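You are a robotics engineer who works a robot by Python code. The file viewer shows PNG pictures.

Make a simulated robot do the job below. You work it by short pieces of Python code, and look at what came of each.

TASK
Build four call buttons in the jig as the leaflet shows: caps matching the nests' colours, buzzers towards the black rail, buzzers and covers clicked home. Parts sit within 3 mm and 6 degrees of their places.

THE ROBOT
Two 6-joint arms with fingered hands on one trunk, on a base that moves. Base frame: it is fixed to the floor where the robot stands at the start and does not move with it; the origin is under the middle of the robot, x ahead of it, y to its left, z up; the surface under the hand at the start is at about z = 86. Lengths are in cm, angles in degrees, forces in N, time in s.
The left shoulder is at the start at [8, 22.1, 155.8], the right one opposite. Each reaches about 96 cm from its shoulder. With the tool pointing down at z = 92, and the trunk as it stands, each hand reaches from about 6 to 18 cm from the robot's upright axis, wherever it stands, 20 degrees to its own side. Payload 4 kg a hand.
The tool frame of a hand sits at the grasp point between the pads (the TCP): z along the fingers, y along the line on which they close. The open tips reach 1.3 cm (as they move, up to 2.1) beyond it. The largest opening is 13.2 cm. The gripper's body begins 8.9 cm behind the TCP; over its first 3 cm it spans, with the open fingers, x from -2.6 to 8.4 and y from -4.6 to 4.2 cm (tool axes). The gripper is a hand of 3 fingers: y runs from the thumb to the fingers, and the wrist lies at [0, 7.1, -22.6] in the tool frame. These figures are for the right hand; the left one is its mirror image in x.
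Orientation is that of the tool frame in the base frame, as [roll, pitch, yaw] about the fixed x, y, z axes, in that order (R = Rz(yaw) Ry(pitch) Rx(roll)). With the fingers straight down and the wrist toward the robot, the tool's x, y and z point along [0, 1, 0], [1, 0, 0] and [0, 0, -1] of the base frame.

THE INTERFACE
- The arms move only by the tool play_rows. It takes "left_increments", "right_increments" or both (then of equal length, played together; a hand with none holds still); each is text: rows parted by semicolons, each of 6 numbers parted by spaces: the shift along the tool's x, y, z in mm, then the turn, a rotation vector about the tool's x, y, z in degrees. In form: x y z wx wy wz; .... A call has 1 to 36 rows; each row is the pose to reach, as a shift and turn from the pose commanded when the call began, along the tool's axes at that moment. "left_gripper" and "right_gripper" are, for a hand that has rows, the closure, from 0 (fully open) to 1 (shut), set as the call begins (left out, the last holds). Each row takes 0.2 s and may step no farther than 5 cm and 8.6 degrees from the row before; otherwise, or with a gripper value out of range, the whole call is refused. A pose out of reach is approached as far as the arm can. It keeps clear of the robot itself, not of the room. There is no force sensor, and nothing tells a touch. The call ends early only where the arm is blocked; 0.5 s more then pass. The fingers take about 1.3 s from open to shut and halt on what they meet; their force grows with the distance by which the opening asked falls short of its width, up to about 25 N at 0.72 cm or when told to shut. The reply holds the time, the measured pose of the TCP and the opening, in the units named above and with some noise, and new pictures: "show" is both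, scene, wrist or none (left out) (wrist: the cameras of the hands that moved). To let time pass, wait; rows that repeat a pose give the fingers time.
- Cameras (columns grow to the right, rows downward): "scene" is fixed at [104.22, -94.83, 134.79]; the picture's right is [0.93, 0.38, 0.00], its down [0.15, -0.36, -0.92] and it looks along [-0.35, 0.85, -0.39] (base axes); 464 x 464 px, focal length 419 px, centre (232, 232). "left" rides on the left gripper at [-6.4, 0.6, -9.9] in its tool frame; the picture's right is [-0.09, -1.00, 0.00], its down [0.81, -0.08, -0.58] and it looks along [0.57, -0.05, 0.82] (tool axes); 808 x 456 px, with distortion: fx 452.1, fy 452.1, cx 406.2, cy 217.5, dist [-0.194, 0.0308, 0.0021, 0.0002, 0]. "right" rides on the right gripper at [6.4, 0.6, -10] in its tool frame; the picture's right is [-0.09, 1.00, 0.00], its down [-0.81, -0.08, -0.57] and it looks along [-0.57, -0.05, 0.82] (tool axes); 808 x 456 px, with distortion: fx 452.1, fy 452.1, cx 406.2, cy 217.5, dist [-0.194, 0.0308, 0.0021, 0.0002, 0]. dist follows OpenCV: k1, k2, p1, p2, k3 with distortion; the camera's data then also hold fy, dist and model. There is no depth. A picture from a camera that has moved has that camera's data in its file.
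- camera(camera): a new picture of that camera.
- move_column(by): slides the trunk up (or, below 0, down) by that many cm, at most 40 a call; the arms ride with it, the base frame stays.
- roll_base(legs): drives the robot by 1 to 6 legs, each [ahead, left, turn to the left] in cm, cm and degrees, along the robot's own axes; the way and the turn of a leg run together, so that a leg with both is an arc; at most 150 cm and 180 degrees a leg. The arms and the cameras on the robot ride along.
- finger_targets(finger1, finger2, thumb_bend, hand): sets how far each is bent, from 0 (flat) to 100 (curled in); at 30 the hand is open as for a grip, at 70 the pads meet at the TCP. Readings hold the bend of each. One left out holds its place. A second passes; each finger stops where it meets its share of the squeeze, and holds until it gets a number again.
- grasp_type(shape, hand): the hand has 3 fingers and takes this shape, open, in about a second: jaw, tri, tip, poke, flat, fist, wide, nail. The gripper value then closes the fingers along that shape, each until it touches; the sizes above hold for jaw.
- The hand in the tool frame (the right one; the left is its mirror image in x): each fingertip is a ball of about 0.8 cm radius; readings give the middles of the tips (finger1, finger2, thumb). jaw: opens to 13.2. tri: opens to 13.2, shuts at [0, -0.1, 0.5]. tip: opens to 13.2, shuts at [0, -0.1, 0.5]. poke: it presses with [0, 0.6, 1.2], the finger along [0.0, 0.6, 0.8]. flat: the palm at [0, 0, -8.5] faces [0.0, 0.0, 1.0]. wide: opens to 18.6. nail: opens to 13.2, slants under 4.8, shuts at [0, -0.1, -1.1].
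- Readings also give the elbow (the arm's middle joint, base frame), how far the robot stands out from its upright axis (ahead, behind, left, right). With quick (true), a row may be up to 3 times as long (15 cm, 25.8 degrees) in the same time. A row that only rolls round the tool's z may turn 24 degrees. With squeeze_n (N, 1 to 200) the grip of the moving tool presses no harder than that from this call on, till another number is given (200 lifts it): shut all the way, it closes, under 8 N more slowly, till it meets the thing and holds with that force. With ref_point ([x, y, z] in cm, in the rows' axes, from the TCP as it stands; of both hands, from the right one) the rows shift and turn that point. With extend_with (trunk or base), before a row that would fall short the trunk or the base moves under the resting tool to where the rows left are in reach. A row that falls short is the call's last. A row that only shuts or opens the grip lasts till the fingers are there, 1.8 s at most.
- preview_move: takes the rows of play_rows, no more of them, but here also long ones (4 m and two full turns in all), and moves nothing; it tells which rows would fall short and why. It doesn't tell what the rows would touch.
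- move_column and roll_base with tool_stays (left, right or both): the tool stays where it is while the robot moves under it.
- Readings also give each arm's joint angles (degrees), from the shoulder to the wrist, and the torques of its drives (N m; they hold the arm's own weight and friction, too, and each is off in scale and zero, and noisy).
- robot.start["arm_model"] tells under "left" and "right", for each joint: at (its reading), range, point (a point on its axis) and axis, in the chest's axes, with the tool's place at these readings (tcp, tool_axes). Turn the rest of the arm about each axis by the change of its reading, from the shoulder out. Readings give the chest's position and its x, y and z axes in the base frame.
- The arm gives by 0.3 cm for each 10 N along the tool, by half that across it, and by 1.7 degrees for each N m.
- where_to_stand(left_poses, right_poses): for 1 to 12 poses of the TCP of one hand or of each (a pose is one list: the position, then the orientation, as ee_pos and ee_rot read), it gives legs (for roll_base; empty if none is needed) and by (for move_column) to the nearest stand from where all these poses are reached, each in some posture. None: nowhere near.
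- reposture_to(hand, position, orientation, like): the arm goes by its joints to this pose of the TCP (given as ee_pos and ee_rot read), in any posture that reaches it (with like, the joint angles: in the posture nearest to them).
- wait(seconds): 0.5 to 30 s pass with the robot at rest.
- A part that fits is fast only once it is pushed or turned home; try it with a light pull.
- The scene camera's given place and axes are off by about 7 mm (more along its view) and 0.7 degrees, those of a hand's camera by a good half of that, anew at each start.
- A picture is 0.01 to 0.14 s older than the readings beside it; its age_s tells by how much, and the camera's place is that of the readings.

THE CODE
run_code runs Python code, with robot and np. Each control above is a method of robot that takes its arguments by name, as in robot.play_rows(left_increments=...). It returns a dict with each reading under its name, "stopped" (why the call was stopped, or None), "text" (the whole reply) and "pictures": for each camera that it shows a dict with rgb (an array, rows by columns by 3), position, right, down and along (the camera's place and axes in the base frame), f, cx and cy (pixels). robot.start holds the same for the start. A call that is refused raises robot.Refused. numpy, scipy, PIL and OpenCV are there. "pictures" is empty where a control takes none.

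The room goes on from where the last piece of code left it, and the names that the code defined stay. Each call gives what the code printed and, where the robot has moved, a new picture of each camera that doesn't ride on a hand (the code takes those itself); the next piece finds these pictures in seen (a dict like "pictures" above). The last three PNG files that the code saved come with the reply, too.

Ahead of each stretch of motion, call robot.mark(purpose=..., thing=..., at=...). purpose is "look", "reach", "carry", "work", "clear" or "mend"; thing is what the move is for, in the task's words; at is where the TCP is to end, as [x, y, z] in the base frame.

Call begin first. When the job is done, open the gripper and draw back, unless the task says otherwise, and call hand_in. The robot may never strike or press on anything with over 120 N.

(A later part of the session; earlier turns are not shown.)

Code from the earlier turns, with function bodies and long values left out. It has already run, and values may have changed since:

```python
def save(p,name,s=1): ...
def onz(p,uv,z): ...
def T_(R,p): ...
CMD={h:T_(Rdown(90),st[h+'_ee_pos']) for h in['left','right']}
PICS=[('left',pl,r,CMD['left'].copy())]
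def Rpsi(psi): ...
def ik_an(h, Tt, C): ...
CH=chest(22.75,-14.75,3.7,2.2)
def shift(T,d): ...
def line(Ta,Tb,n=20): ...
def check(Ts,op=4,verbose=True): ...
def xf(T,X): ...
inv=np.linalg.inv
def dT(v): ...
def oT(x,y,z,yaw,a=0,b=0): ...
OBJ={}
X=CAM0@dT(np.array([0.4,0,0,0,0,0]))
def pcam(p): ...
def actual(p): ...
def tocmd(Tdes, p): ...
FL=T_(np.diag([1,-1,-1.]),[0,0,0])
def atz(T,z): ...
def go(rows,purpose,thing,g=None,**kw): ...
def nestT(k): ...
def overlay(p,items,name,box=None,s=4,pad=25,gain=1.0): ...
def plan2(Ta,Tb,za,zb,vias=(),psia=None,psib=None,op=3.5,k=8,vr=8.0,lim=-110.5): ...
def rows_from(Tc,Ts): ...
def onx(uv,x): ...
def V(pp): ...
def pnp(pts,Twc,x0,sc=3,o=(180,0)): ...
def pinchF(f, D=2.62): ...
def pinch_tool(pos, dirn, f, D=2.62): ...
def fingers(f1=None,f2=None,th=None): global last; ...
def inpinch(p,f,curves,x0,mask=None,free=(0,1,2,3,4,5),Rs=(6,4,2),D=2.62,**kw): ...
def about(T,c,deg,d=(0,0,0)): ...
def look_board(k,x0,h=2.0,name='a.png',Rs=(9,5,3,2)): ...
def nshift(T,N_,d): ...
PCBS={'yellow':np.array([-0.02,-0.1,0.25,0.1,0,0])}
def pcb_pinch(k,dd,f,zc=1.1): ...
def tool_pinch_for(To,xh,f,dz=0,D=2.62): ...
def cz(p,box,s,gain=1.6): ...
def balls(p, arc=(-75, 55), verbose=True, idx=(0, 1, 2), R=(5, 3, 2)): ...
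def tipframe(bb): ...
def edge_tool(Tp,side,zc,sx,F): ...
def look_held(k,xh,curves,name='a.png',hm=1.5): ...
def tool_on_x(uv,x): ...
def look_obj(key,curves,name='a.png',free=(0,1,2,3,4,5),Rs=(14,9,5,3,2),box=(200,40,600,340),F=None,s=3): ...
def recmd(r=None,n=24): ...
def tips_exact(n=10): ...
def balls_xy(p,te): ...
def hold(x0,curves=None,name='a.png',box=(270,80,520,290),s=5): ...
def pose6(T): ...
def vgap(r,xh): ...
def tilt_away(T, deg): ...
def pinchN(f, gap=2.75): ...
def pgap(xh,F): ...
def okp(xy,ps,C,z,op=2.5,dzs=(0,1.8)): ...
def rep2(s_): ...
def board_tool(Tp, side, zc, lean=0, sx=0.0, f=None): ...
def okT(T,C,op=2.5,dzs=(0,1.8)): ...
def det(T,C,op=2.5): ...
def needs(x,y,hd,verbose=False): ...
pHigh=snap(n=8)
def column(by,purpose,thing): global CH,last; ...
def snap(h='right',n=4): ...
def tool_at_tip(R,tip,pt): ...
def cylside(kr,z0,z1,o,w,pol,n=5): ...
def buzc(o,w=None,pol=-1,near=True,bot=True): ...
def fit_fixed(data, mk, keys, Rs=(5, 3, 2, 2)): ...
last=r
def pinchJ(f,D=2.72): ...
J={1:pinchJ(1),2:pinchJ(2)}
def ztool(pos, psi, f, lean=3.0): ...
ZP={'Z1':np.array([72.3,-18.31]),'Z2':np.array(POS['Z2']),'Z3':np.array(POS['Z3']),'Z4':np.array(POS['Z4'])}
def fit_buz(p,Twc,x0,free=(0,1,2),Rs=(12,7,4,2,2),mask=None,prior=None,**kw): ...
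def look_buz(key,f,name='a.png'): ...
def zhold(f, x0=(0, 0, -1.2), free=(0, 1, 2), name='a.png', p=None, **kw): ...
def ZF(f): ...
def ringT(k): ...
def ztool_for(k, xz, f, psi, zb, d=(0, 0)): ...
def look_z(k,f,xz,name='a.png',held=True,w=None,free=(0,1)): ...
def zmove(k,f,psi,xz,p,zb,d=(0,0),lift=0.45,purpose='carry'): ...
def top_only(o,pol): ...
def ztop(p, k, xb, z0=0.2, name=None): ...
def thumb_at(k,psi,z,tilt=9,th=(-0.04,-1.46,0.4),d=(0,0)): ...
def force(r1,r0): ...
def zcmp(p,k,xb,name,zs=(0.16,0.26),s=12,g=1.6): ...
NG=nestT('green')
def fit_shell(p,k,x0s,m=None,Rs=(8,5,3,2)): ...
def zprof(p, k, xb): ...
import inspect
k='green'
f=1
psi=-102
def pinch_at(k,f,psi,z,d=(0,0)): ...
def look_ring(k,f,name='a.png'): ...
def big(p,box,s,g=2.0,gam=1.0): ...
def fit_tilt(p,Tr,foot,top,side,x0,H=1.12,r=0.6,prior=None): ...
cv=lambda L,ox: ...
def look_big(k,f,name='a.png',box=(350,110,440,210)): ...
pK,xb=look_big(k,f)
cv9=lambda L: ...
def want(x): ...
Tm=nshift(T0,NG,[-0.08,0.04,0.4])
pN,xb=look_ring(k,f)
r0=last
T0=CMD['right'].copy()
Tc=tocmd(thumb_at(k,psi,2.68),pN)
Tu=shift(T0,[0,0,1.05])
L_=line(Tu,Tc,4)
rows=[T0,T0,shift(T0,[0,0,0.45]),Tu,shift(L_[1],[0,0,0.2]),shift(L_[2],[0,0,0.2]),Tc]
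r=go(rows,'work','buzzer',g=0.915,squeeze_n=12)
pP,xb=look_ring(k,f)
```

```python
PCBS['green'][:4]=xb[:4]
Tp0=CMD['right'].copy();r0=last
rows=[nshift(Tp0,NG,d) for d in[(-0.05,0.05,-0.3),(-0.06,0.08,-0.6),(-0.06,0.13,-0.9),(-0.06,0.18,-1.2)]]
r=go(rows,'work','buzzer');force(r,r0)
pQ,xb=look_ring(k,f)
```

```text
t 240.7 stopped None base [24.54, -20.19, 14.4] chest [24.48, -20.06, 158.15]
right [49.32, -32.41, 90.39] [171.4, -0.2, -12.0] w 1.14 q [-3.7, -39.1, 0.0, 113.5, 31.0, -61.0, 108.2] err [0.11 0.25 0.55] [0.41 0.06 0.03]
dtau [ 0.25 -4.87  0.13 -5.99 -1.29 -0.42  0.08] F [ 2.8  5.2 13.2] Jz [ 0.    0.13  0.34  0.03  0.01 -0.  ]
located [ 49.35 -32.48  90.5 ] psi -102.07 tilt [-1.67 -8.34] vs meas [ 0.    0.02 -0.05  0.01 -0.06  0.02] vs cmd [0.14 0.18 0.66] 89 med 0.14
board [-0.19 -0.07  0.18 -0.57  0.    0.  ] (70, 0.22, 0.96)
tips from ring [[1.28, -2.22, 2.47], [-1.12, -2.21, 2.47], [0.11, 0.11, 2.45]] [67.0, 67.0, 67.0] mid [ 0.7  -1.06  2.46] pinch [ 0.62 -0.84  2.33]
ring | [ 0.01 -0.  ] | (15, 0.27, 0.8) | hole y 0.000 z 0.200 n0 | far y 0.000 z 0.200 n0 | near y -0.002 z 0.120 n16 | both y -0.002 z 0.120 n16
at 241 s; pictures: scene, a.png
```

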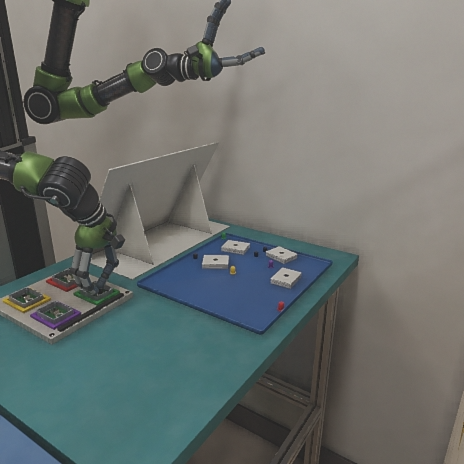

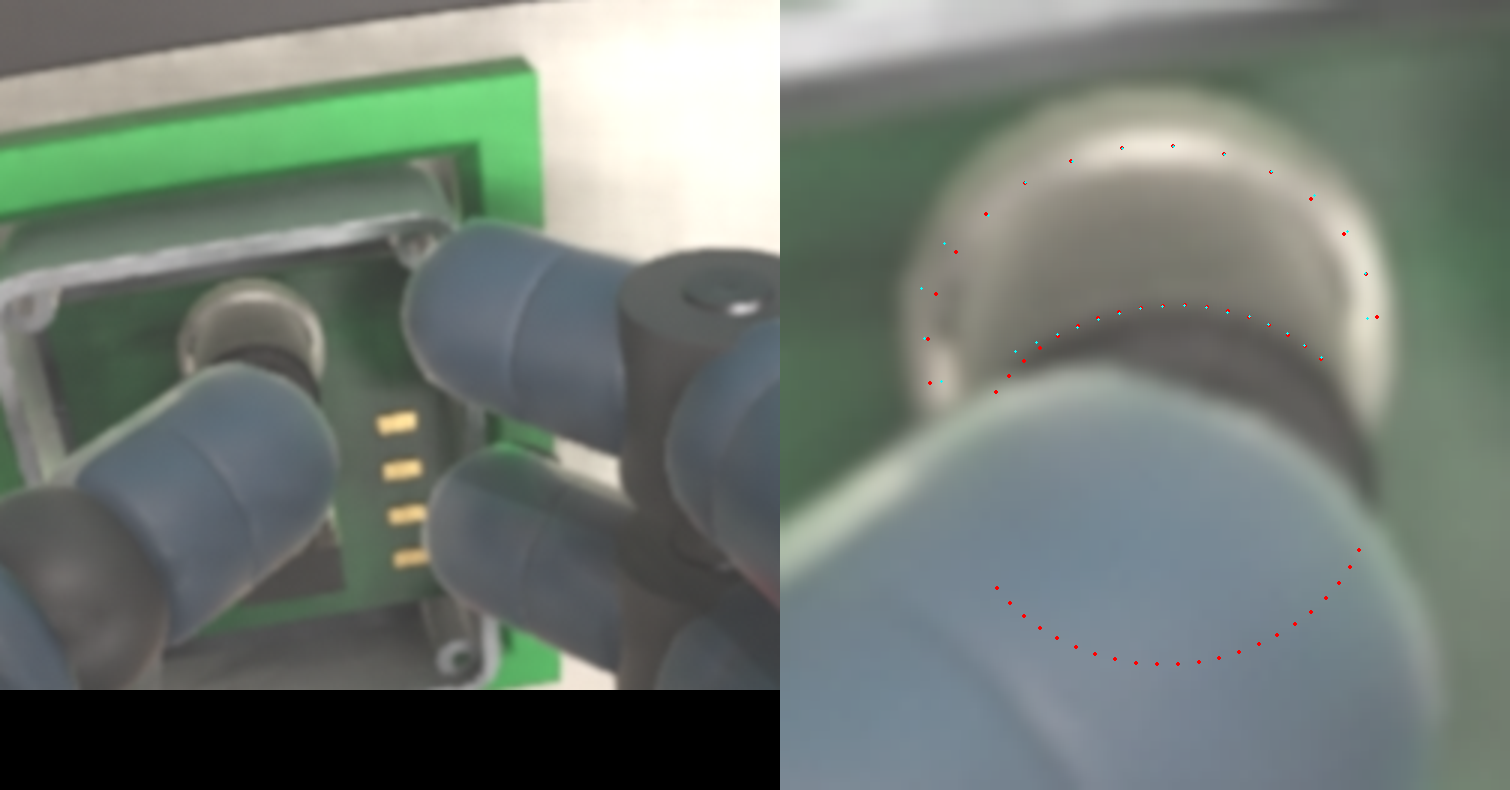

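```python
rows=[nshift(Tp0,NG,d) for d in[(-0.06,0.13,-0.9),(-0.06,0.05,-0.6),(-0.05,0.0,-0.3),(-0.05,0,0.1)]]
r=go(rows,'work','buzzer');force(r,r0)
pR,xb=look_ring(k,f)
```

```text
t 242.1 stopped None base [24.54, -20.2, 14.4] chest [24.61, -20.04, 158.08]
right [49.29, -32.84, 91.15] [171.2, 0.0, -12.0] w 1.06 q [-2.8, -39.7, 0.0, 115.2, 30.4, -62.6, 108.1] err [ 0.11 -0.    0.01] [ 0.21 -0.14  0.  ]
dtau [-1.6   0.43 -0.2   0.3  -0.35 -0.01  0.04] F [ 0.1 -2.  -0.2] Jz [ 0.    0.13  0.34  0.03  0.01 -0.  ]
located [ 49.25 -32.88  91.23] psi -102.01 tilt [-1.85 -8.64] vs meas [-0.09  0.05  0.02 -0.01 -0.09 -0.  ] vs cmd [ 0.07 -0.04  0.09] 97 med 0.14
board [-0.24  0.17  0.18 -0.35  0.    0.  ] (86, 0.17, 0.91)
tips from ring [[1.31, -2.89, 3.2], [-1.09, -2.86, 3.21], [0.1, 0.67, 2.46]] [67.0, 67.0, 65.0] mid [ 0.7  -1.11  2.83] pinch [ 0.65 -1.51  3.05]
ring | [0.01 0.01] | (14, 0.14, 1.0) | hole y -0.031 z 0.221 n7 | far y 0.001 z 0.213 n8 | near y -0.007 z 0.120 n18 | both y -0.023 z 0.137 n25
at 242 s; pictures: scene, a.png
```

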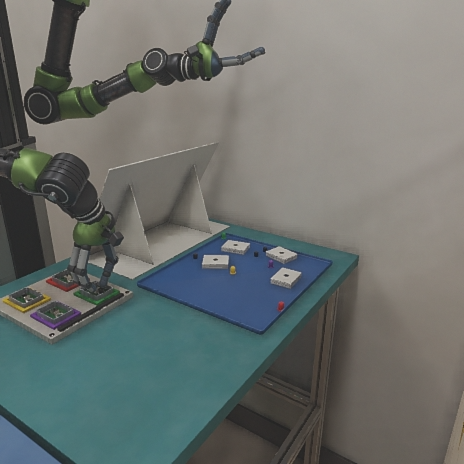

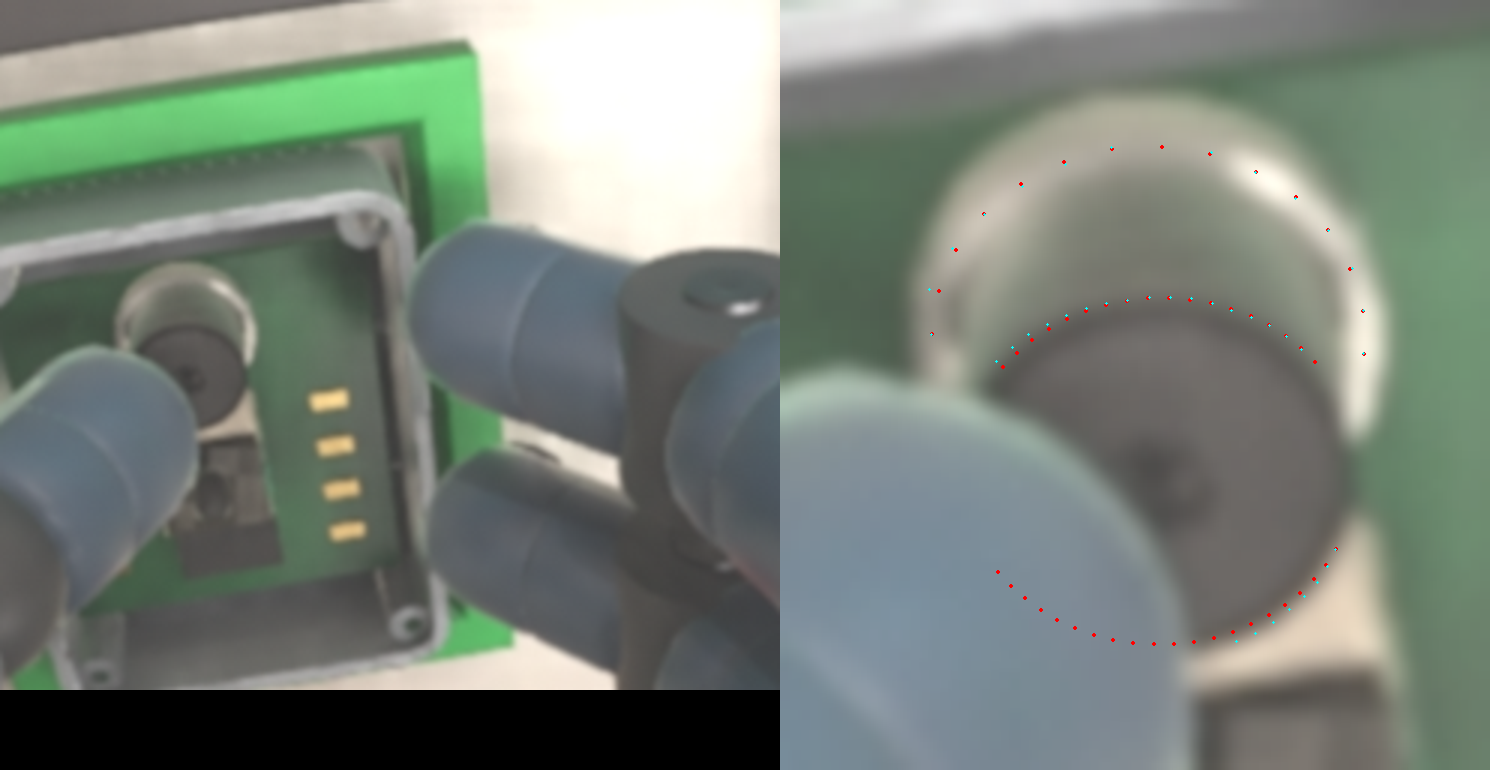

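```python
print(pR['r']['right_fingertips'])
PCBS['green'][:4]=xb[:4]
T0=CMD['right'].copy();Tc=tocmd(pinch_at(k,f,psi,2.3,(0.0,-0.06)),pN)
Tu=shift(T0,[0,0,0.35]);Tc1=atz(Tc,Tu[2,3]-0.25);L_=line(Tu,Tc1,4)
rows=[Tu,L_[1],L_[2],Tc1,Tc]
check(rows,1.5)
r=go(rows,'work','buzzer',g=0.912,squeeze_n=12)
pS,xb=look_ring(k,f)
```

```text
[[1.21, 1.36, 0.51], [-1.19, 1.32, 0.5], [0.02, -2.28, 0.69]]
rows 5 joint margin 16.4 stand clear 5.2 max dq [1. 0. 0. 1. 2. 1. 2.] tilt 9 
 low z [90.1 90.  90.  89.9 89.2] 
 q end [ -0. -39.   0. 113.  38. -62. 103.]
t 243.7 stopped None base [24.54, -20.2, 14.4] chest [24.61, -20.06, 158.1]
right [48.85, -31.31, 90.41] [176.5, 1.3, -11.9] w 1.05 q [0.9, -39.6, 0.0, 113.0, 37.9, -62.7, 101.3] err [-0.   -0.   -0.09] [ 0.01  0.19 -0.05]
located [ 48.94 -31.41  90.49] psi -101.83 tilt [-2.12 -3.08] vs meas [ 0.05  0.04 -0.04  0.02 -0.12  0.  ] vs cmd [ 0.09 -0.1  -0.  ] 96 med 0.15
board [-0.24  0.17  0.18 -0.69  0.    0.  ] (49, 0.28, 0.84)
tips from ring [[0.68, -1.46, 2.3], [-1.72, -1.45, 2.37], [-0.56, 1.4, 2.19]] [67.0, 67.0, 67.0] mid [ 0.06 -0.03  2.25] pinch [ 0.01 -0.07  2.3 ]
ring | [ 0. -0.] | (13, 0.34, 0.69) | hole y -0.006 z 0.226 n12 | far y 0.022 z 0.218 n21 | near y 0.020 z 0.110 n18 | both y 0.022 z 0.212 n39
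at 244 s; pictures: scene, a.png
```

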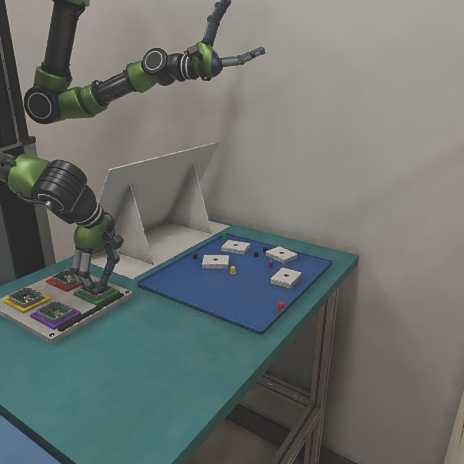

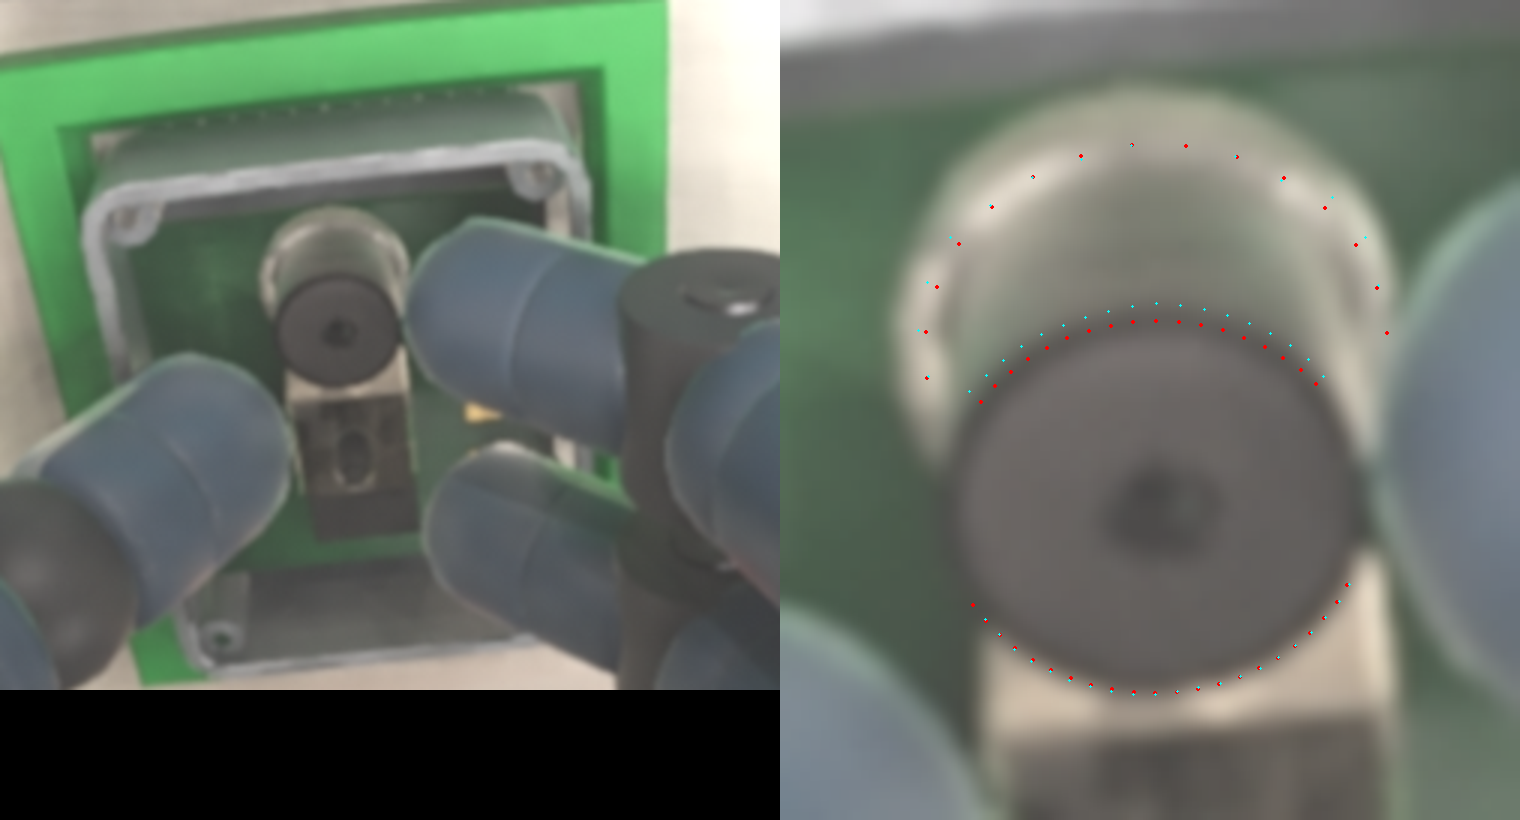

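```python
PCBS['green'][:4]=xb[:4]
Tc=tocmd(pinch_at(k,f,psi,1.78,(0.0,-0.08)),pS)
go([atz(Tc,Tc[2,3]+0.25),Tc],'reach','buzzer')
T2=shift(Tc,[0,0,-0.22])
r=go([T2]*4,'reach','buzzer',g=0.96,squeeze_n=2.5)
pT,xb=look_ring(k,f,'a.png')
r=go([shift(T2,[0,0,0.2]),shift(T2,[0,0,0.38])],'work','buzzer')
pU,xb=look_ring(k,f,'b.png')
```

```text
t 244.4 stopped None base [24.54, -20.2, 14.4] chest [24.59, -20.06, 158.1]
right [48.9, -31.26, 89.98] [176.5, 1.3, -11.9] w 1.01 q [1.0, -39.3, 0.0, 112.1, 38.1, -62.3, 100.8] err [0.06 0.05 0.  ] [ 0.05  0.38 -0.08]
t 245.3 stopped None base [24.54, -20.2, 14.4] chest [24.59, -20.05, 158.1]
right [49.0, -31.29, 89.96] [176.3, 1.8, -11.9] w 0.93 q [0.9, -39.0, 0.0, 111.8, 37.8, -62.6, 101.3] err [0.16 0.02 0.2 ] [-0.15 -0.12 -0.11]
located [ 48.9  -31.43  89.92] psi -101.78 tilt [-2.65 -3.25] vs meas [-0.03  0.05  0.05 -0.01 -0.1   0.01] vs cmd [ 0.06 -0.12  0.17] 90 med 0.16
board [-0.23  0.03  0.18  0.47  0.    0.  ] (39, 0.27, 0.9)
tips from ring [[0.64, -1.29, 1.68], [-1.75, -1.13, 1.9], [-0.6, 1.17, 1.8]] [68.0, 69.0, 68.0] mid [ 0.02 -0.06  1.74] pinch [-0.03 -0.    1.73]
ring | [-0.  0.] | (10, 0.17, 0.9) | hole y -0.030 z 0.208 n9 | far y 0.003 z 0.200 n18 | near y 0.007 z 0.107 n16 | both y 0.001 z 0.193 n33
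t 246.0 stopped None base [24.54, -20.2, 14.4] chest [24.59, -20.05, 158.1]
right [48.87, -31.3, 90.16] [176.3, 1.8, -11.9] w 0.87 q [0.9, -39.1, 0.0, 112.3, 37.7, -62.9, 101.5] err [0.03 0.01 0.02] [-0.15 -0.12 -0.11]
located [ 48.94 -31.42  90.15] psi -101.79 tilt [-2.6  -3.25] vs meas [ 0.05  0.07  0.01 -0.   -0.1  -0.05] vs cmd [ 0.1  -0.11  0.01] 91 med 0.14
board [-0.22  0.03  0.18  1.22  0.    0.  ] (35, 0.24, 0.91)
tips from ring [[0.66, -1.2, 1.97], [-1.74, -1.11, 2.13], [-0.58, 1.06, 2.1]] [68.0, 69.0, 68.0] mid [ 0.04 -0.07  2.04] pinch [-0.   -0.01  1.96]
ring | [-0. -0.] | (11, 0.14, 0.91) | hole y -0.041 z 0.191 n10 | far y 0.007 z 0.201 n14 | near y 0.008 z 0.106 n15 | both y 0.010 z 0.195 n30
at 246 s; pictures: scene, a.png, b.png
```

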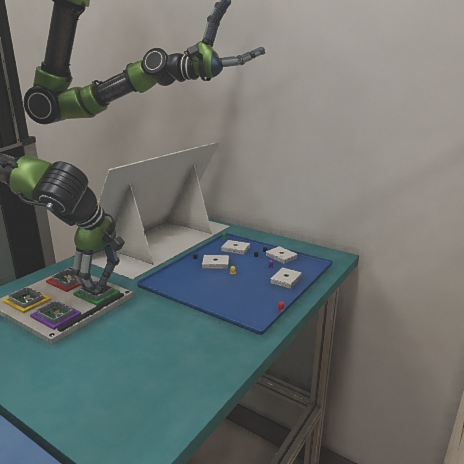

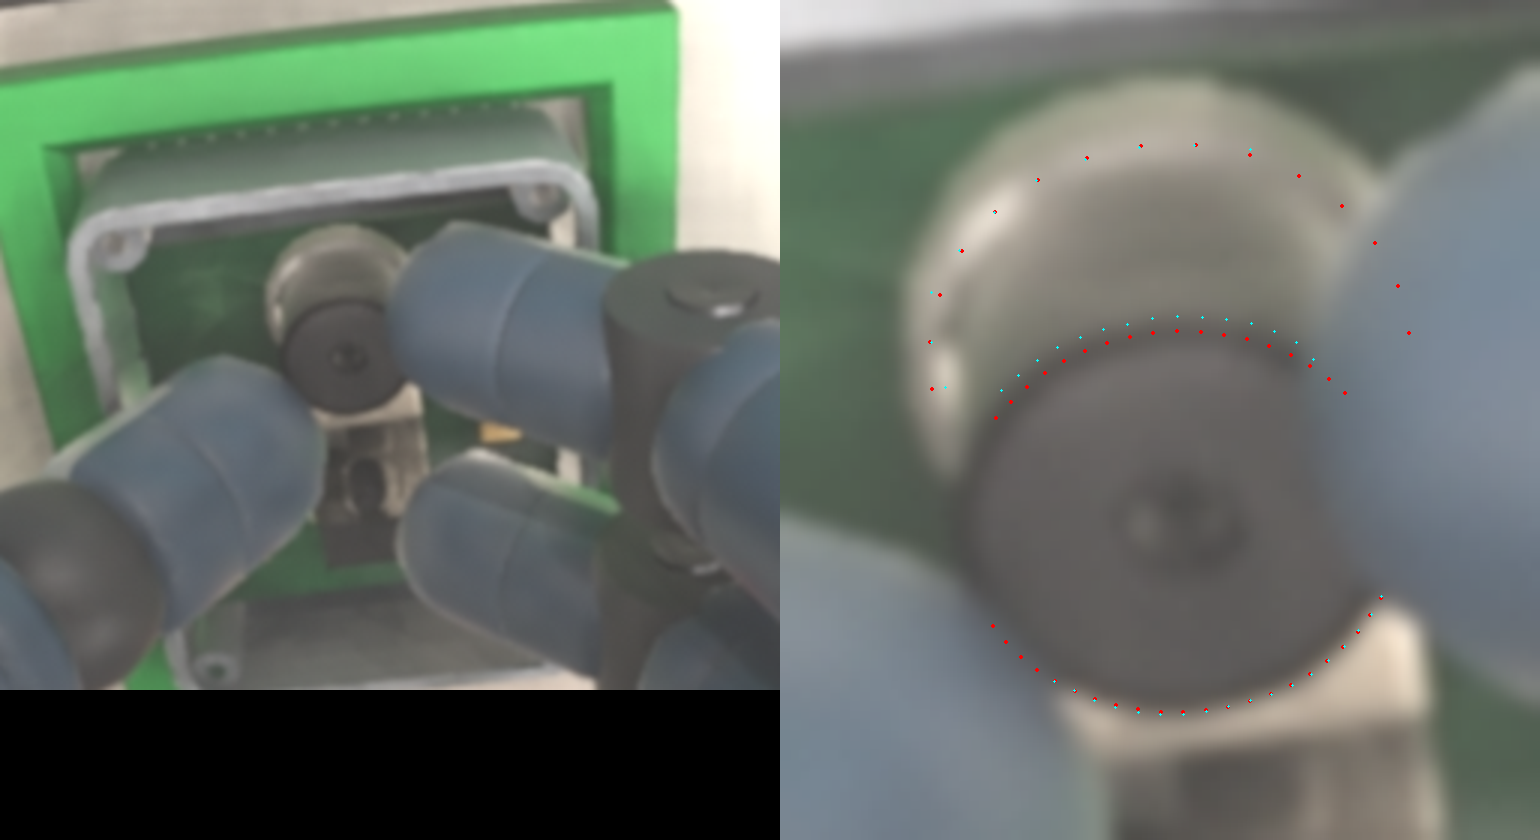

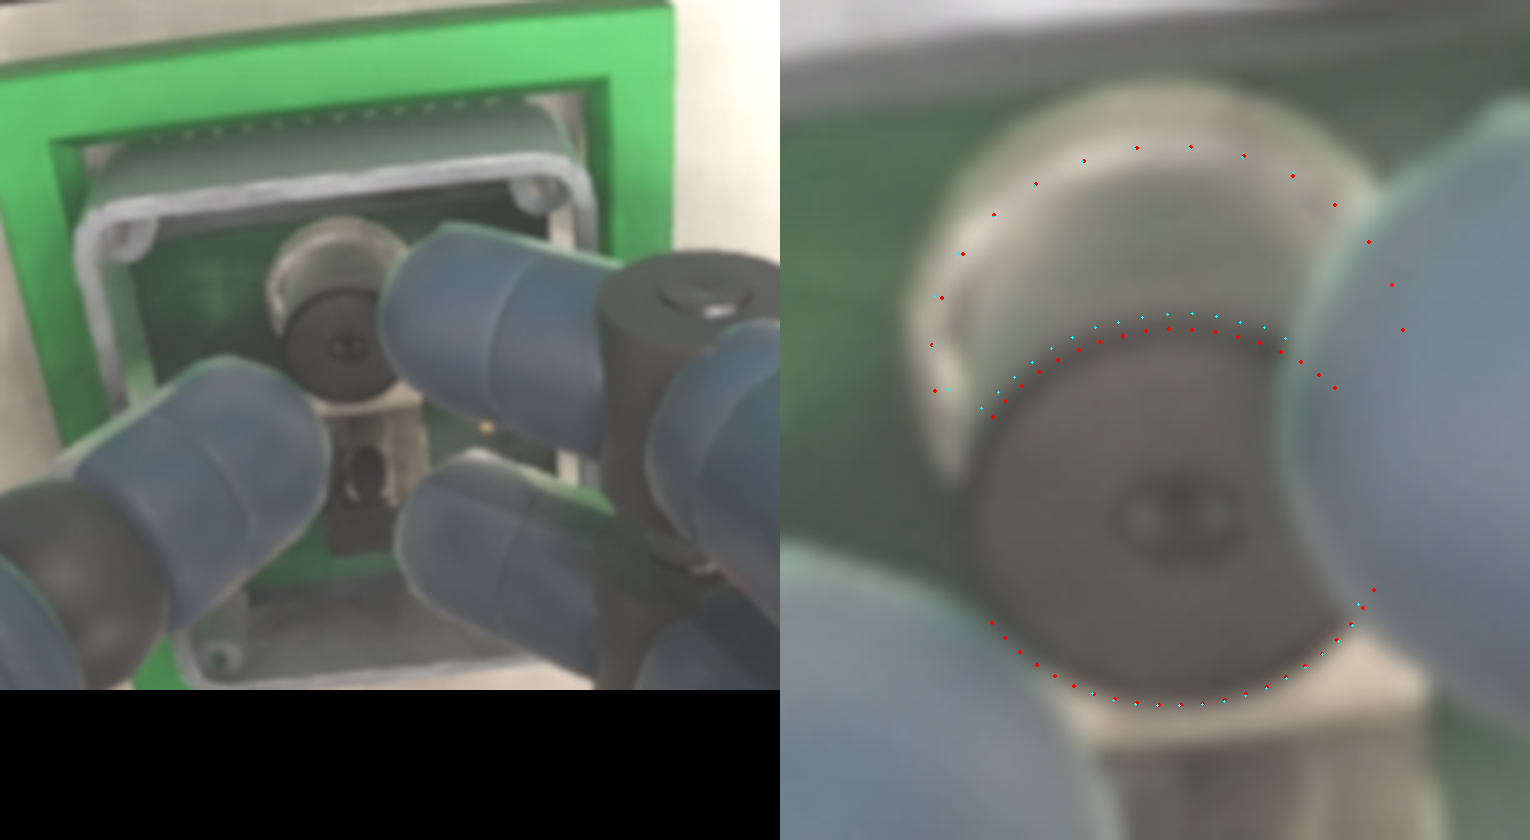

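```python
PCBS['green'][:4]=xb[:4];pClick=pS
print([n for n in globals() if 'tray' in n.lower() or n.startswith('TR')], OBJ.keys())
q=pcam(pHigh)
for uv in[(353,2),(340,5),(92,295),(160,400),(235,455),(508,455),(610,378),(505,152)]:print(uv,onz(q,[uv],87.35).round(2))
print(onz(q,[(249,441)],87.75))
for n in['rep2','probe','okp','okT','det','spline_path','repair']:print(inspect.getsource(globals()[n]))
```

```text
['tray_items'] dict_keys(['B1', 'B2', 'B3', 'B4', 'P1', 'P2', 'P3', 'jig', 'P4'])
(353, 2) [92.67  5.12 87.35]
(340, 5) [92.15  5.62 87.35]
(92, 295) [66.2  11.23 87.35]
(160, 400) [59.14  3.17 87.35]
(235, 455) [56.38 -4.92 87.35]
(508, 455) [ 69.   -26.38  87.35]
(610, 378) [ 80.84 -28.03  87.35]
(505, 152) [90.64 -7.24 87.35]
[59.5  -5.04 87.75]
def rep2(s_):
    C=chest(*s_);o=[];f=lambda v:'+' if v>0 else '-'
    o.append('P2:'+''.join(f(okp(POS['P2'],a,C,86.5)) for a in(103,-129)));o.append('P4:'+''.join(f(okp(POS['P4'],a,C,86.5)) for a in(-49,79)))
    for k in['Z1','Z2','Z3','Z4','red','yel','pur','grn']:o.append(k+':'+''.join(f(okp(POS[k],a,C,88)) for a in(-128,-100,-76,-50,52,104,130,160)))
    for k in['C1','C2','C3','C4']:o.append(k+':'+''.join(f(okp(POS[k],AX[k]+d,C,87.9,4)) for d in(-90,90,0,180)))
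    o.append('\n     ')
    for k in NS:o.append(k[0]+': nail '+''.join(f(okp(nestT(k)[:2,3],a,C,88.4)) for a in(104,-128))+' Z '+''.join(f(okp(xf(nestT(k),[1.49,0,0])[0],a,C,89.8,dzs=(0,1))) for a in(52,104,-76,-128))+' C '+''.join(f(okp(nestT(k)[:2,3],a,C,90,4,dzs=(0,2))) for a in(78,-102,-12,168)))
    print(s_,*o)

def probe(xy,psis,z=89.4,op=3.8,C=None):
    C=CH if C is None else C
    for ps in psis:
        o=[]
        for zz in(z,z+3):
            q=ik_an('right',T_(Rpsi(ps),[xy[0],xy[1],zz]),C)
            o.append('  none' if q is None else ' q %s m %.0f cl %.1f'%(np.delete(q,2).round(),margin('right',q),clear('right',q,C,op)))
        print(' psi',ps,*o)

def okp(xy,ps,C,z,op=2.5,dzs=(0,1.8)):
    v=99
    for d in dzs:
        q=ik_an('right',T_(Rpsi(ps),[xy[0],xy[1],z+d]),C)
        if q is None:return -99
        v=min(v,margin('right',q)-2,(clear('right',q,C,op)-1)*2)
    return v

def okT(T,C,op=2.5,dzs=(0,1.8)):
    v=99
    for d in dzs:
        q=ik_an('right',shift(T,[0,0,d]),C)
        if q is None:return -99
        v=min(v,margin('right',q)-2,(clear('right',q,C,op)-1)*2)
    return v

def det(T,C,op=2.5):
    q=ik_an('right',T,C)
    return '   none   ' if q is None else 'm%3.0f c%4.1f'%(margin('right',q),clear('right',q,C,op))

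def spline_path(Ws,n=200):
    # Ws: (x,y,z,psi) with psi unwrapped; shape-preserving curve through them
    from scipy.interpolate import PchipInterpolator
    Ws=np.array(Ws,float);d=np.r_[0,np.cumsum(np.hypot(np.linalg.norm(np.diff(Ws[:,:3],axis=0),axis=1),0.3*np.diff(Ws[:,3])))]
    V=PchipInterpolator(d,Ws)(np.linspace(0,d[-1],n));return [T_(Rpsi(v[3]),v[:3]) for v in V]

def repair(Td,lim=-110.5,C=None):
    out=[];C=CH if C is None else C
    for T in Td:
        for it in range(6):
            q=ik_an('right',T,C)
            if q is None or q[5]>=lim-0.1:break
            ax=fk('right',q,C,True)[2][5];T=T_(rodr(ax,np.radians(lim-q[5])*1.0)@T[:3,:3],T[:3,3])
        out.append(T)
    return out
at 246 s; pictures: none, as the robot has not moved
```

```python
for ps in(-85,-76,-68):
    print(ps,det(ztool([*ZP['Z4'],87.9],ps,1),CH),det(ztool([*ZP['Z4'],90],ps,1),CH))
for nm,T in[('place',pinch_at('red',1,-102,1.7)),('above',pinch_at('red',1,-102,3.5)),('thumb',thumb_at('red',-102,2.7)),('thumb low',thumb_at('red',-102,1.5))]:
    print(nm,det(T,CH),ik_an('right',T,CH).round())
Tb=ztool([*ZP['Z4'],86.6+3],-76,1)
rows,ok=plan2(CMD['right'],Tb,92.5,91.0,op=2.0);print(ok)
print(robot.preview_move(right_increments=rows_from(CMD['right'],rows))['text'][:400])
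```

```text
-85 m 26 c 2.2 m 28 c 2.6
-76 m 26 c 2.4 m 27 c 2.7
-68 m 26 c 2.3 m 27 c 2.7
place m -3 c 4.1 [-61. -47.   0. 114.   5. -30. 175.]
above m -3 c 4.1 [-61. -49.   0. 117.   5. -32. 175.]
thumb m -6 c 4.7 [-62. -47.   0. 117.   1. -39. 178.]
thumb low m -6 c 4.7 [-62. -46.   0. 114.   1. -37. 178.]
rows 10 joint margin 16.3 stand clear 1.6 max dq [9. 6. 0. 6. 2. 2. 7.] tilt 4 
 low z [89.7 91.1 90.9 90.7 90.5 90.2 90.  89.8 89.4 88.7] 
 q end [-37.  -0.   0.  84.  33. -64. 118.]
True
every row is in reach
right fingertips at the last pose, as now bent (base frame): [[60.3, -6.2, 89.6], [58.0, -6.8, 89.8], [58.6, -4.4, 89.7]]
at 246 s; pictures: scene
```

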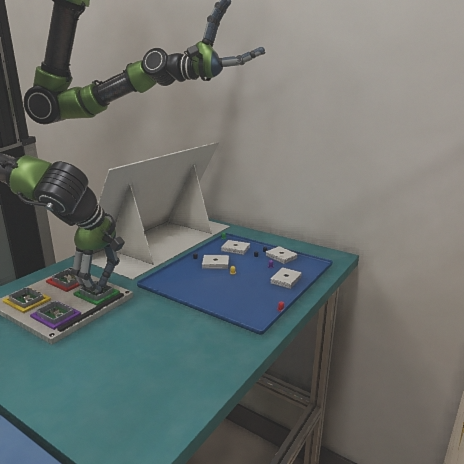

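```python
for ps in(-100,-103,-106,-109):
    for ln in(3,6,9):
        T=ztool(xf(ringT('red'),[0,0,1.7])[0],ps,1,ln);q=ik_an('right',T,CH);tp=xf(inv(nestT('red')@oT(*PCBS['red'][:4]))@T,[[1.2,1.2,.5],[-1.2,.92,.46],[0,-1.2,.38]])
        d=np.hypot(np.hypot(*tp[1,:2])-.2,max(0,tp[1,2]-1.59))
        print(ps,ln,det(T,CH),q.round(),tp.round(2).tolist(),'stem clr %.2f'%(d-.8))
for ps in(-106,-112,-118):
    T=thumb_at('red',ps,2.0);print(ps,det(T,CH),ik_an('right',T,CH).round())
print([j['range'] for j in robot.start['arm_model']['right']['joints']] if 'joints' in robot.start['arm_model']['right'] else robot.start['arm_model']['right'].keys())
```

```text
-100 3 m  5 c 4.1 [-59. -47.   0. 114.  10. -31. 167.] [[2.21, -1.19, 1.7], [-0.2, -1.06, 1.79], [0.86, 1.13, 1.71]] stem clr 0.10
-100 6 m 20 c 3.9 [-49. -46.   0. 114.  23. -36. 150.] [[2.21, -1.19, 1.7], [-0.2, -1.06, 1.89], [0.86, 1.13, 1.71]] stem clr 0.13
-100 9 m 21 c 3.7 [-41. -45.   0. 114.  29. -43. 141.] [[2.21, -1.19, 1.7], [-0.18, -1.05, 2.0], [0.86, 1.13, 1.71]] stem clr 0.16
-103 3 m -7 c 4.0 [-63. -47.   0. 114.   3. -30. 179.] [[2.15, -1.22, 1.7], [-0.26, -0.97, 1.79], [0.92, 1.16, 1.71]] stem clr 0.03
-103 6 m 14 c 3.9 [-51. -47.   0. 114.  18. -35. 158.] [[2.15, -1.22, 1.7], [-0.25, -0.97, 1.89], [0.92, 1.16, 1.71]] stem clr 0.05
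-103 9 m 20 c 3.7 [-42. -46.   0. 114.  26. -41. 146.] [[2.15, -1.22, 1.7], [-0.24, -0.96, 2.0], [0.92, 1.16, 1.71]] stem clr 0.09
-106 3 m  2 c 4.0 [ -66.  -47.    0.  114.   -5.  -30. -170.] [[2.08, -1.26, 1.7], [-0.3, -0.88, 1.79], [0.98, 1.19, 1.71]] stem clr -0.04
-106 6 m  5 c 3.9 [-54. -47.   0. 114.  13. -33. 167.] [[2.08, -1.26, 1.7], [-0.3, -0.87, 1.89], [0.98, 1.19, 1.71]] stem clr -0.01
-106 9 m 20 c 3.7 [-44. -46.   0. 114.  23. -39. 152.] [[2.08, -1.26, 1.7], [-0.29, -0.87, 2.0], [0.98, 1.19, 1.71]] stem clr 0.02
-109 3 m 14 c 4.0 [ -69.  -47.    0.  114.  -12.  -31. -158.] [[2.01, -1.29, 1.7], [-0.35, -0.78, 1.79], [1.04, 1.22, 1.71]] stem clr -0.11
-109 6 m -5 c 3.9 [-57. -47.   0. 114.   7. -32. 177.] [[2.01, -1.29, 1.7], [-0.34, -0.78, 1.89], [1.04, 1.22, 1.71]] stem clr -0.08
-109 9 m 13 c 3.8 [-46. -46.   0. 114.  20. -37. 159.] [[2.01, -1.29, 1.7], [-0.33, -0.78, 2.0], [1.04, 1.22, 1.71]] stem clr -0.04
-106 m  1 c 4.7 [ -66.  -47.    0.  115.   -5.  -38. -171.]
-112 m 17 c 4.7 [ -70.  -47.    0.  115.  -13.  -40. -155.]
-118 m 20 c 4.8 [ -75.  -46.    0.  115.  -20.  -43. -141.]
dict_keys(['at', 'range', 'point', 'axis', 'slides', 'tcp', 'tool_axes'])
at 246 s; pictures: none, as the robot has not moved
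```

```python
LEAN=7.0
def ztool(pos,psi,f,lean=None):
    lean=LEAN if lean is None else lean;sg=1 if f==1 else -1
    return T_(Rpsi(psi+sg*26.2),pos)@dT([0,0,0,0,-sg*lean,0])@inv(J[f])
def ZF(f):return J[f]@dT([0,0,0,0,(1 if f==1 else -1)*LEAN,0])@FL
def zhold(f,x0=(0,0,-1.2),free=(0,1,2),name='a.png',p=None,**kw):
    p=snap(n=8) if p is None else p;Tpc=inv(ZF(f))@X
    x,it,q_=fit_buz(p,Tpc,x0,free=free,**kw);print('buzzer in pinch',x,q_)
    if name:overlay(p,[it],name,box=(290,90,490,270),s=6,gain=1.5)
    return p,x,it
Tb=ztool([*ZP['Z4'],86.6+3.2],-76,1)
rows,ok=plan2(CMD['right'],Tb,92.5,91.2,op=2.0);print(ok)
assert ok
# rise off the buzzer with the fingers as they are, then open on the way
go(rows[:1],'clear','buzzer') if False else None
r=go(rows,'reach','buzzer',g=0.89,squeeze_n=12)
p,x,x3=look_buz('Z4',1)
save(p,'b.png')
```

```text
rows 10 joint margin 16.3 stand clear 1.7 max dq [9. 7. 0. 6. 2. 2. 7.] tilt 7 
 low z [89.7 91.1 90.9 90.7 90.5 90.3 90.1 89.9 89.6 88.9] 
 q end [-36.   2.   0.  81.  33. -68. 120.]
True
t 249.1 stopped None base [24.54, -20.2, 14.4] chest [24.69, -20.0, 158.12]
right [58.91, -5.64, 90.19] [174.9, 5.3, 13.8] w 1.43 q [-35.9, 1.2, 0.0, 82.7, 32.9, -68.5, 120.2] err [ 0.01 -0.23 -0.1 ] [ 0.18 -0.1   0.12]
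floor fixed [59.28 -5.04 86.6 ] (57, 0.34, 0.95) free [59.15 -5.06 86.37] (57, 0.19, 0.95)
 pinch [ 0.18 -0.51  3.19]
at 249 s; pictures: scene, a.png, b.png
```

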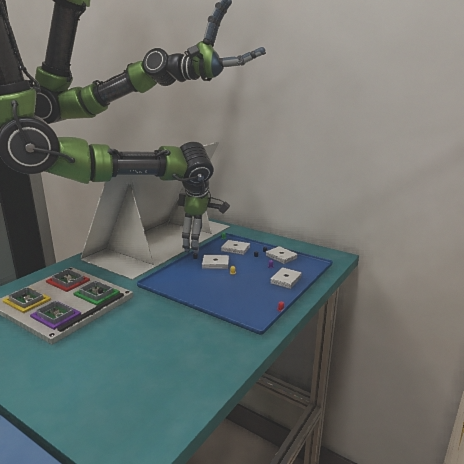

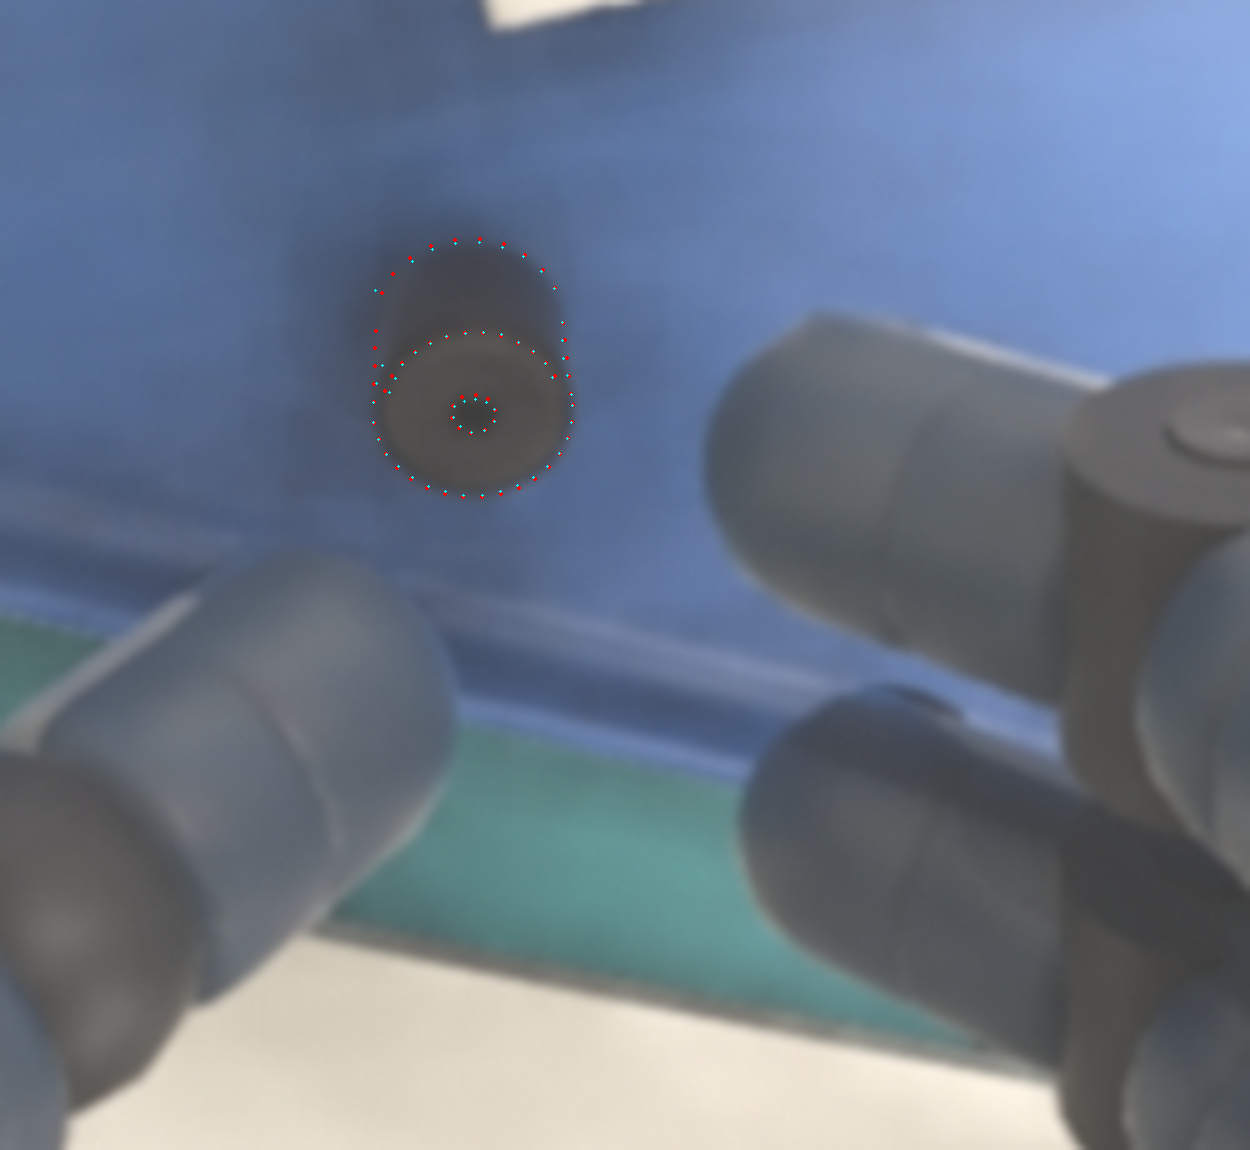

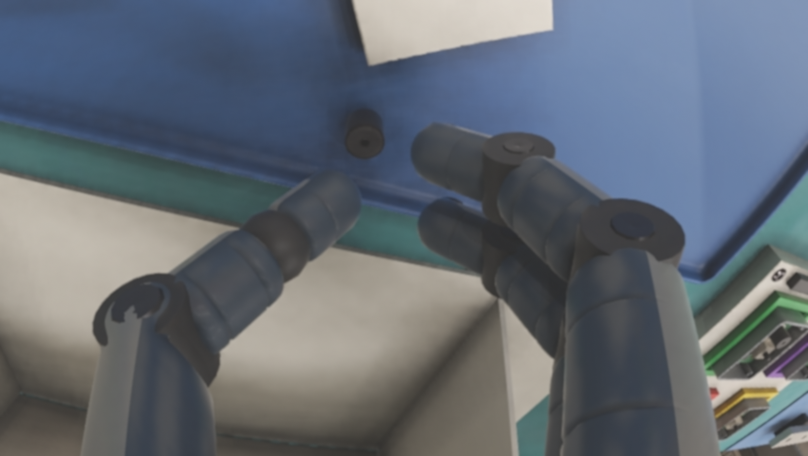

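```python
pz=p;q=pcam(p);U=NG[:2,0]
g=lambda a,b:(270+a/5,60+b/5)
for nm,uv,z in[('floor',g(600,625),86.6),('floor2',g(600,660),86.7),('rim in',g(600,720),87.35),('rim out',g(600,748),87.3),('rim out L',(40,128),87.3)]:
    P=onz(q,[uv],z);print(nm,P.round(2),'u from buzzer %.2f'%((P[:2]-x[:2])@U))
print('cover corner',onz(q,[(369,65)],87.8))
for ps in(-76,-70):
    T=ztool([x[0],x[1],87.9],ps,1);tp=xf(T,[[1.2,1.6,.55],[-1.2,1.6,.55],[-1.2,.92,.46],[0,-1.65,.42]]);print(ps,((tp[:,:2]-x[:2])@U).round(2),tp[:,2].round(2))
```

```text
floor [56.97 -6.22 86.6 ] u from buzzer -2.01
floor2 [56.74 -6.24 86.7 ] u from buzzer -2.24
rim in [56.71 -6.2  87.35] u from buzzer -2.28
rim out [56.42 -6.24 87.3 ] u from buzzer -2.55
rim out L [58.94  5.52 87.3 ] u from buzzer -2.54
cover corner [61.73 -4.9  87.8 ]
-76 [ 1.29 -0.86 -1.15 -1.22] [87.88 88.1  88.13 87.83]
-70 [ 1.41 -0.62 -0.98 -1.34] [87.88 88.1  88.13 87.83]
at 249 s; pictures: none, as the robot has not moved
```

```python
def sink_on(p,x,psi,f,h,thing,hi=0.55):
    Tc=tocmd(ztool([x[0],x[1],x[2]+h],psi,f),p);T0=CMD['right'];dz=T0[2,3]-Tc[2,3]
    rows=[atz(line(T0,Tc,5)[3],Tc[2,3]+0.75*dz),atz(Tc,Tc[2,3]+0.4*dz),atz(Tc,Tc[2,3]+0.12*dz),Tc]
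    return go(rows,'reach',thing)
sink_on(pz,x,-76,1,1.28,'buzzer')
p,xz,it=zhold(1,x0=(0,0,-1.3));print(last['right_fingertips'])
```

```text
t 250.2 stopped None base [24.54, -20.2, 14.4] chest [24.69, -20.0, 158.12]
right [58.7, -5.03, 88.41] [174.3, 5.4, 13.8] w 1.43 q [-37.1, 2.8, 0.0, 77.7, 32.9, -65.3, 119.5] err [-0.01 -0.13  0.02] [-0.19 -0.33  0.24]
buzzer in pinch [-0.26 -0.07 -1.62  0.    0.    0.  ] (48, 0.26, 0.96)
[[1.25, 1.54, 0.51], [-1.14, 1.56, 0.55], [0.02, -1.64, 0.43]]
at 250 s; pictures: scene, a.png
```

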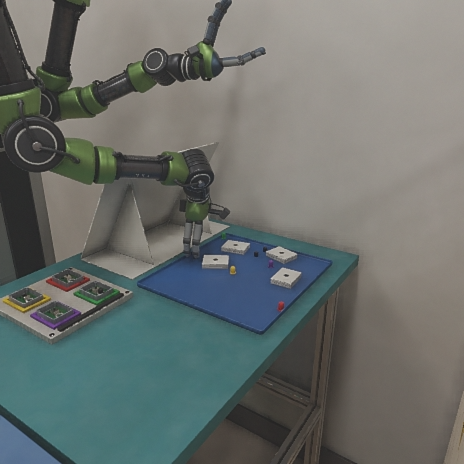

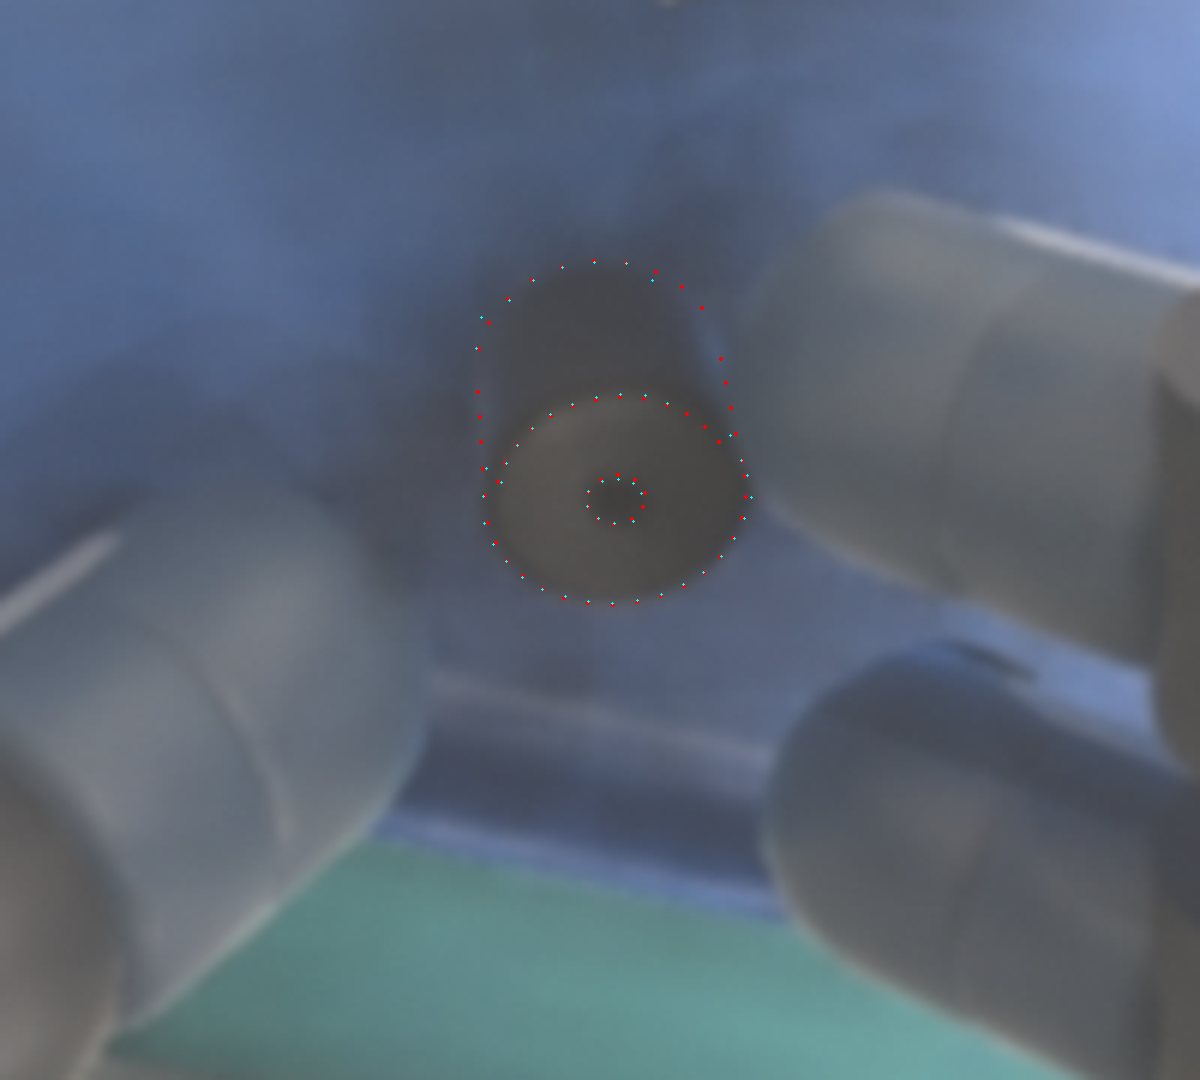

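```python
pz2=p
LEAN=3.0
for i,P in enumerate(PICS):
    if 202.5<P[2]['time_s']<205.5:
        _,x_,_=zhold(1,x0=(0,0,-1.3),p=P[1],name=None);print(P[2]['time_s'],'pinch z',(actual(P[1])@J[1])[2,3],'foot z',xf(actual(P[1])@ZF(1),x_[:3])[0])
LEAN=7.0
print('now pinch z',(actual(pz2)@J[1])[:3,3],'foot',xf(actual(pz2)@ZF(1),xz[:3])[0])
def tri(rays):
    A_=np.zeros((3,3));b=np.zeros(3)
    for o,v in rays:v=v/np.linalg.norm(v);M=np.eye(3)-np.outer(v,v);A_+=M;b+=M@o
    return np.linalg.solve(A_,b)
P1=np.r_[x3[:2],x3[2]+1.15];P2=xf(actual(pz2)@ZF(1),xz[:3]+[0,0,1.15])[0]
print('triangulated top',tri([(V(pz)[:3,3],P1-V(pz)[:3,3]),(V(pz2)[:3,3],P2-V(pz2)[:3,3])]),P1,P2)
```

```text
buzzer in pinch [ 0.03 -0.07 -1.09  0.    0.    0.  ] (54, 0.18, 0.89)
203.0 pinch z 87.6116009397098 foot z [ 72.4  -18.25  86.52]
buzzer in pinch [-0.03  0.09 -1.33  0.    0.    0.  ] (32, 0.2, 0.88)
204.2 pinch z 87.84526923542181 foot z [ 72.33 -18.23  86.52]
buzzer in pinch [-0.1   0.15 -1.51  0.    0.    0.  ] (40, 0.17, 0.93)
205.2 pinch z 89.43719817742151 foot z [ 72.01 -18.52  87.92]
now pinch z [59.28 -4.92 87.95] foot [59.12 -5.15 86.33]
triangulated top [59.44 -5.04 87.99] [59.15 -5.06 87.52] [59.12 -5.14 87.48]
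at 250 s; pictures: none, as the robot has not moved
```

```python
def pinch_shift(f,d):
    T=CMD['right'];return shift(T,(T@ZF(f))[:3,:3]@np.array(d,float))
T2=pinch_shift(1,[-0.19,-0.07,-0.22])
r=go([T2]*5,'reach','buzzer',g=0.96,squeeze_n=2.5)
p,xz,it=zhold(1,x0=(0,0,-1.3));print(last['right_fingertips'],last['right_bend'])
```

```text
t 251.3 stopped None base [24.54, -20.2, 14.4] chest [24.69, -19.99, 158.12]
right [58.83, -5.06, 88.2] [174.3, 5.4, 13.8] w 1.09 q [-37.0, 2.6, 0.0, 77.7, 33.0, -65.2, 119.2] err [0.22 0.02 0.03] [-0.19 -0.33  0.24]
buzzer in pinch [-0.13  0.11 -1.43  0.    0.    0.  ] (40, 0.32, 0.82)
[[1.22, 1.2, 0.45], [-1.23, 1.16, 0.47], [0.0, -1.34, 0.29]] [68.0, 68.0, 67.0]
at 251 s; pictures: scene, a.png
```

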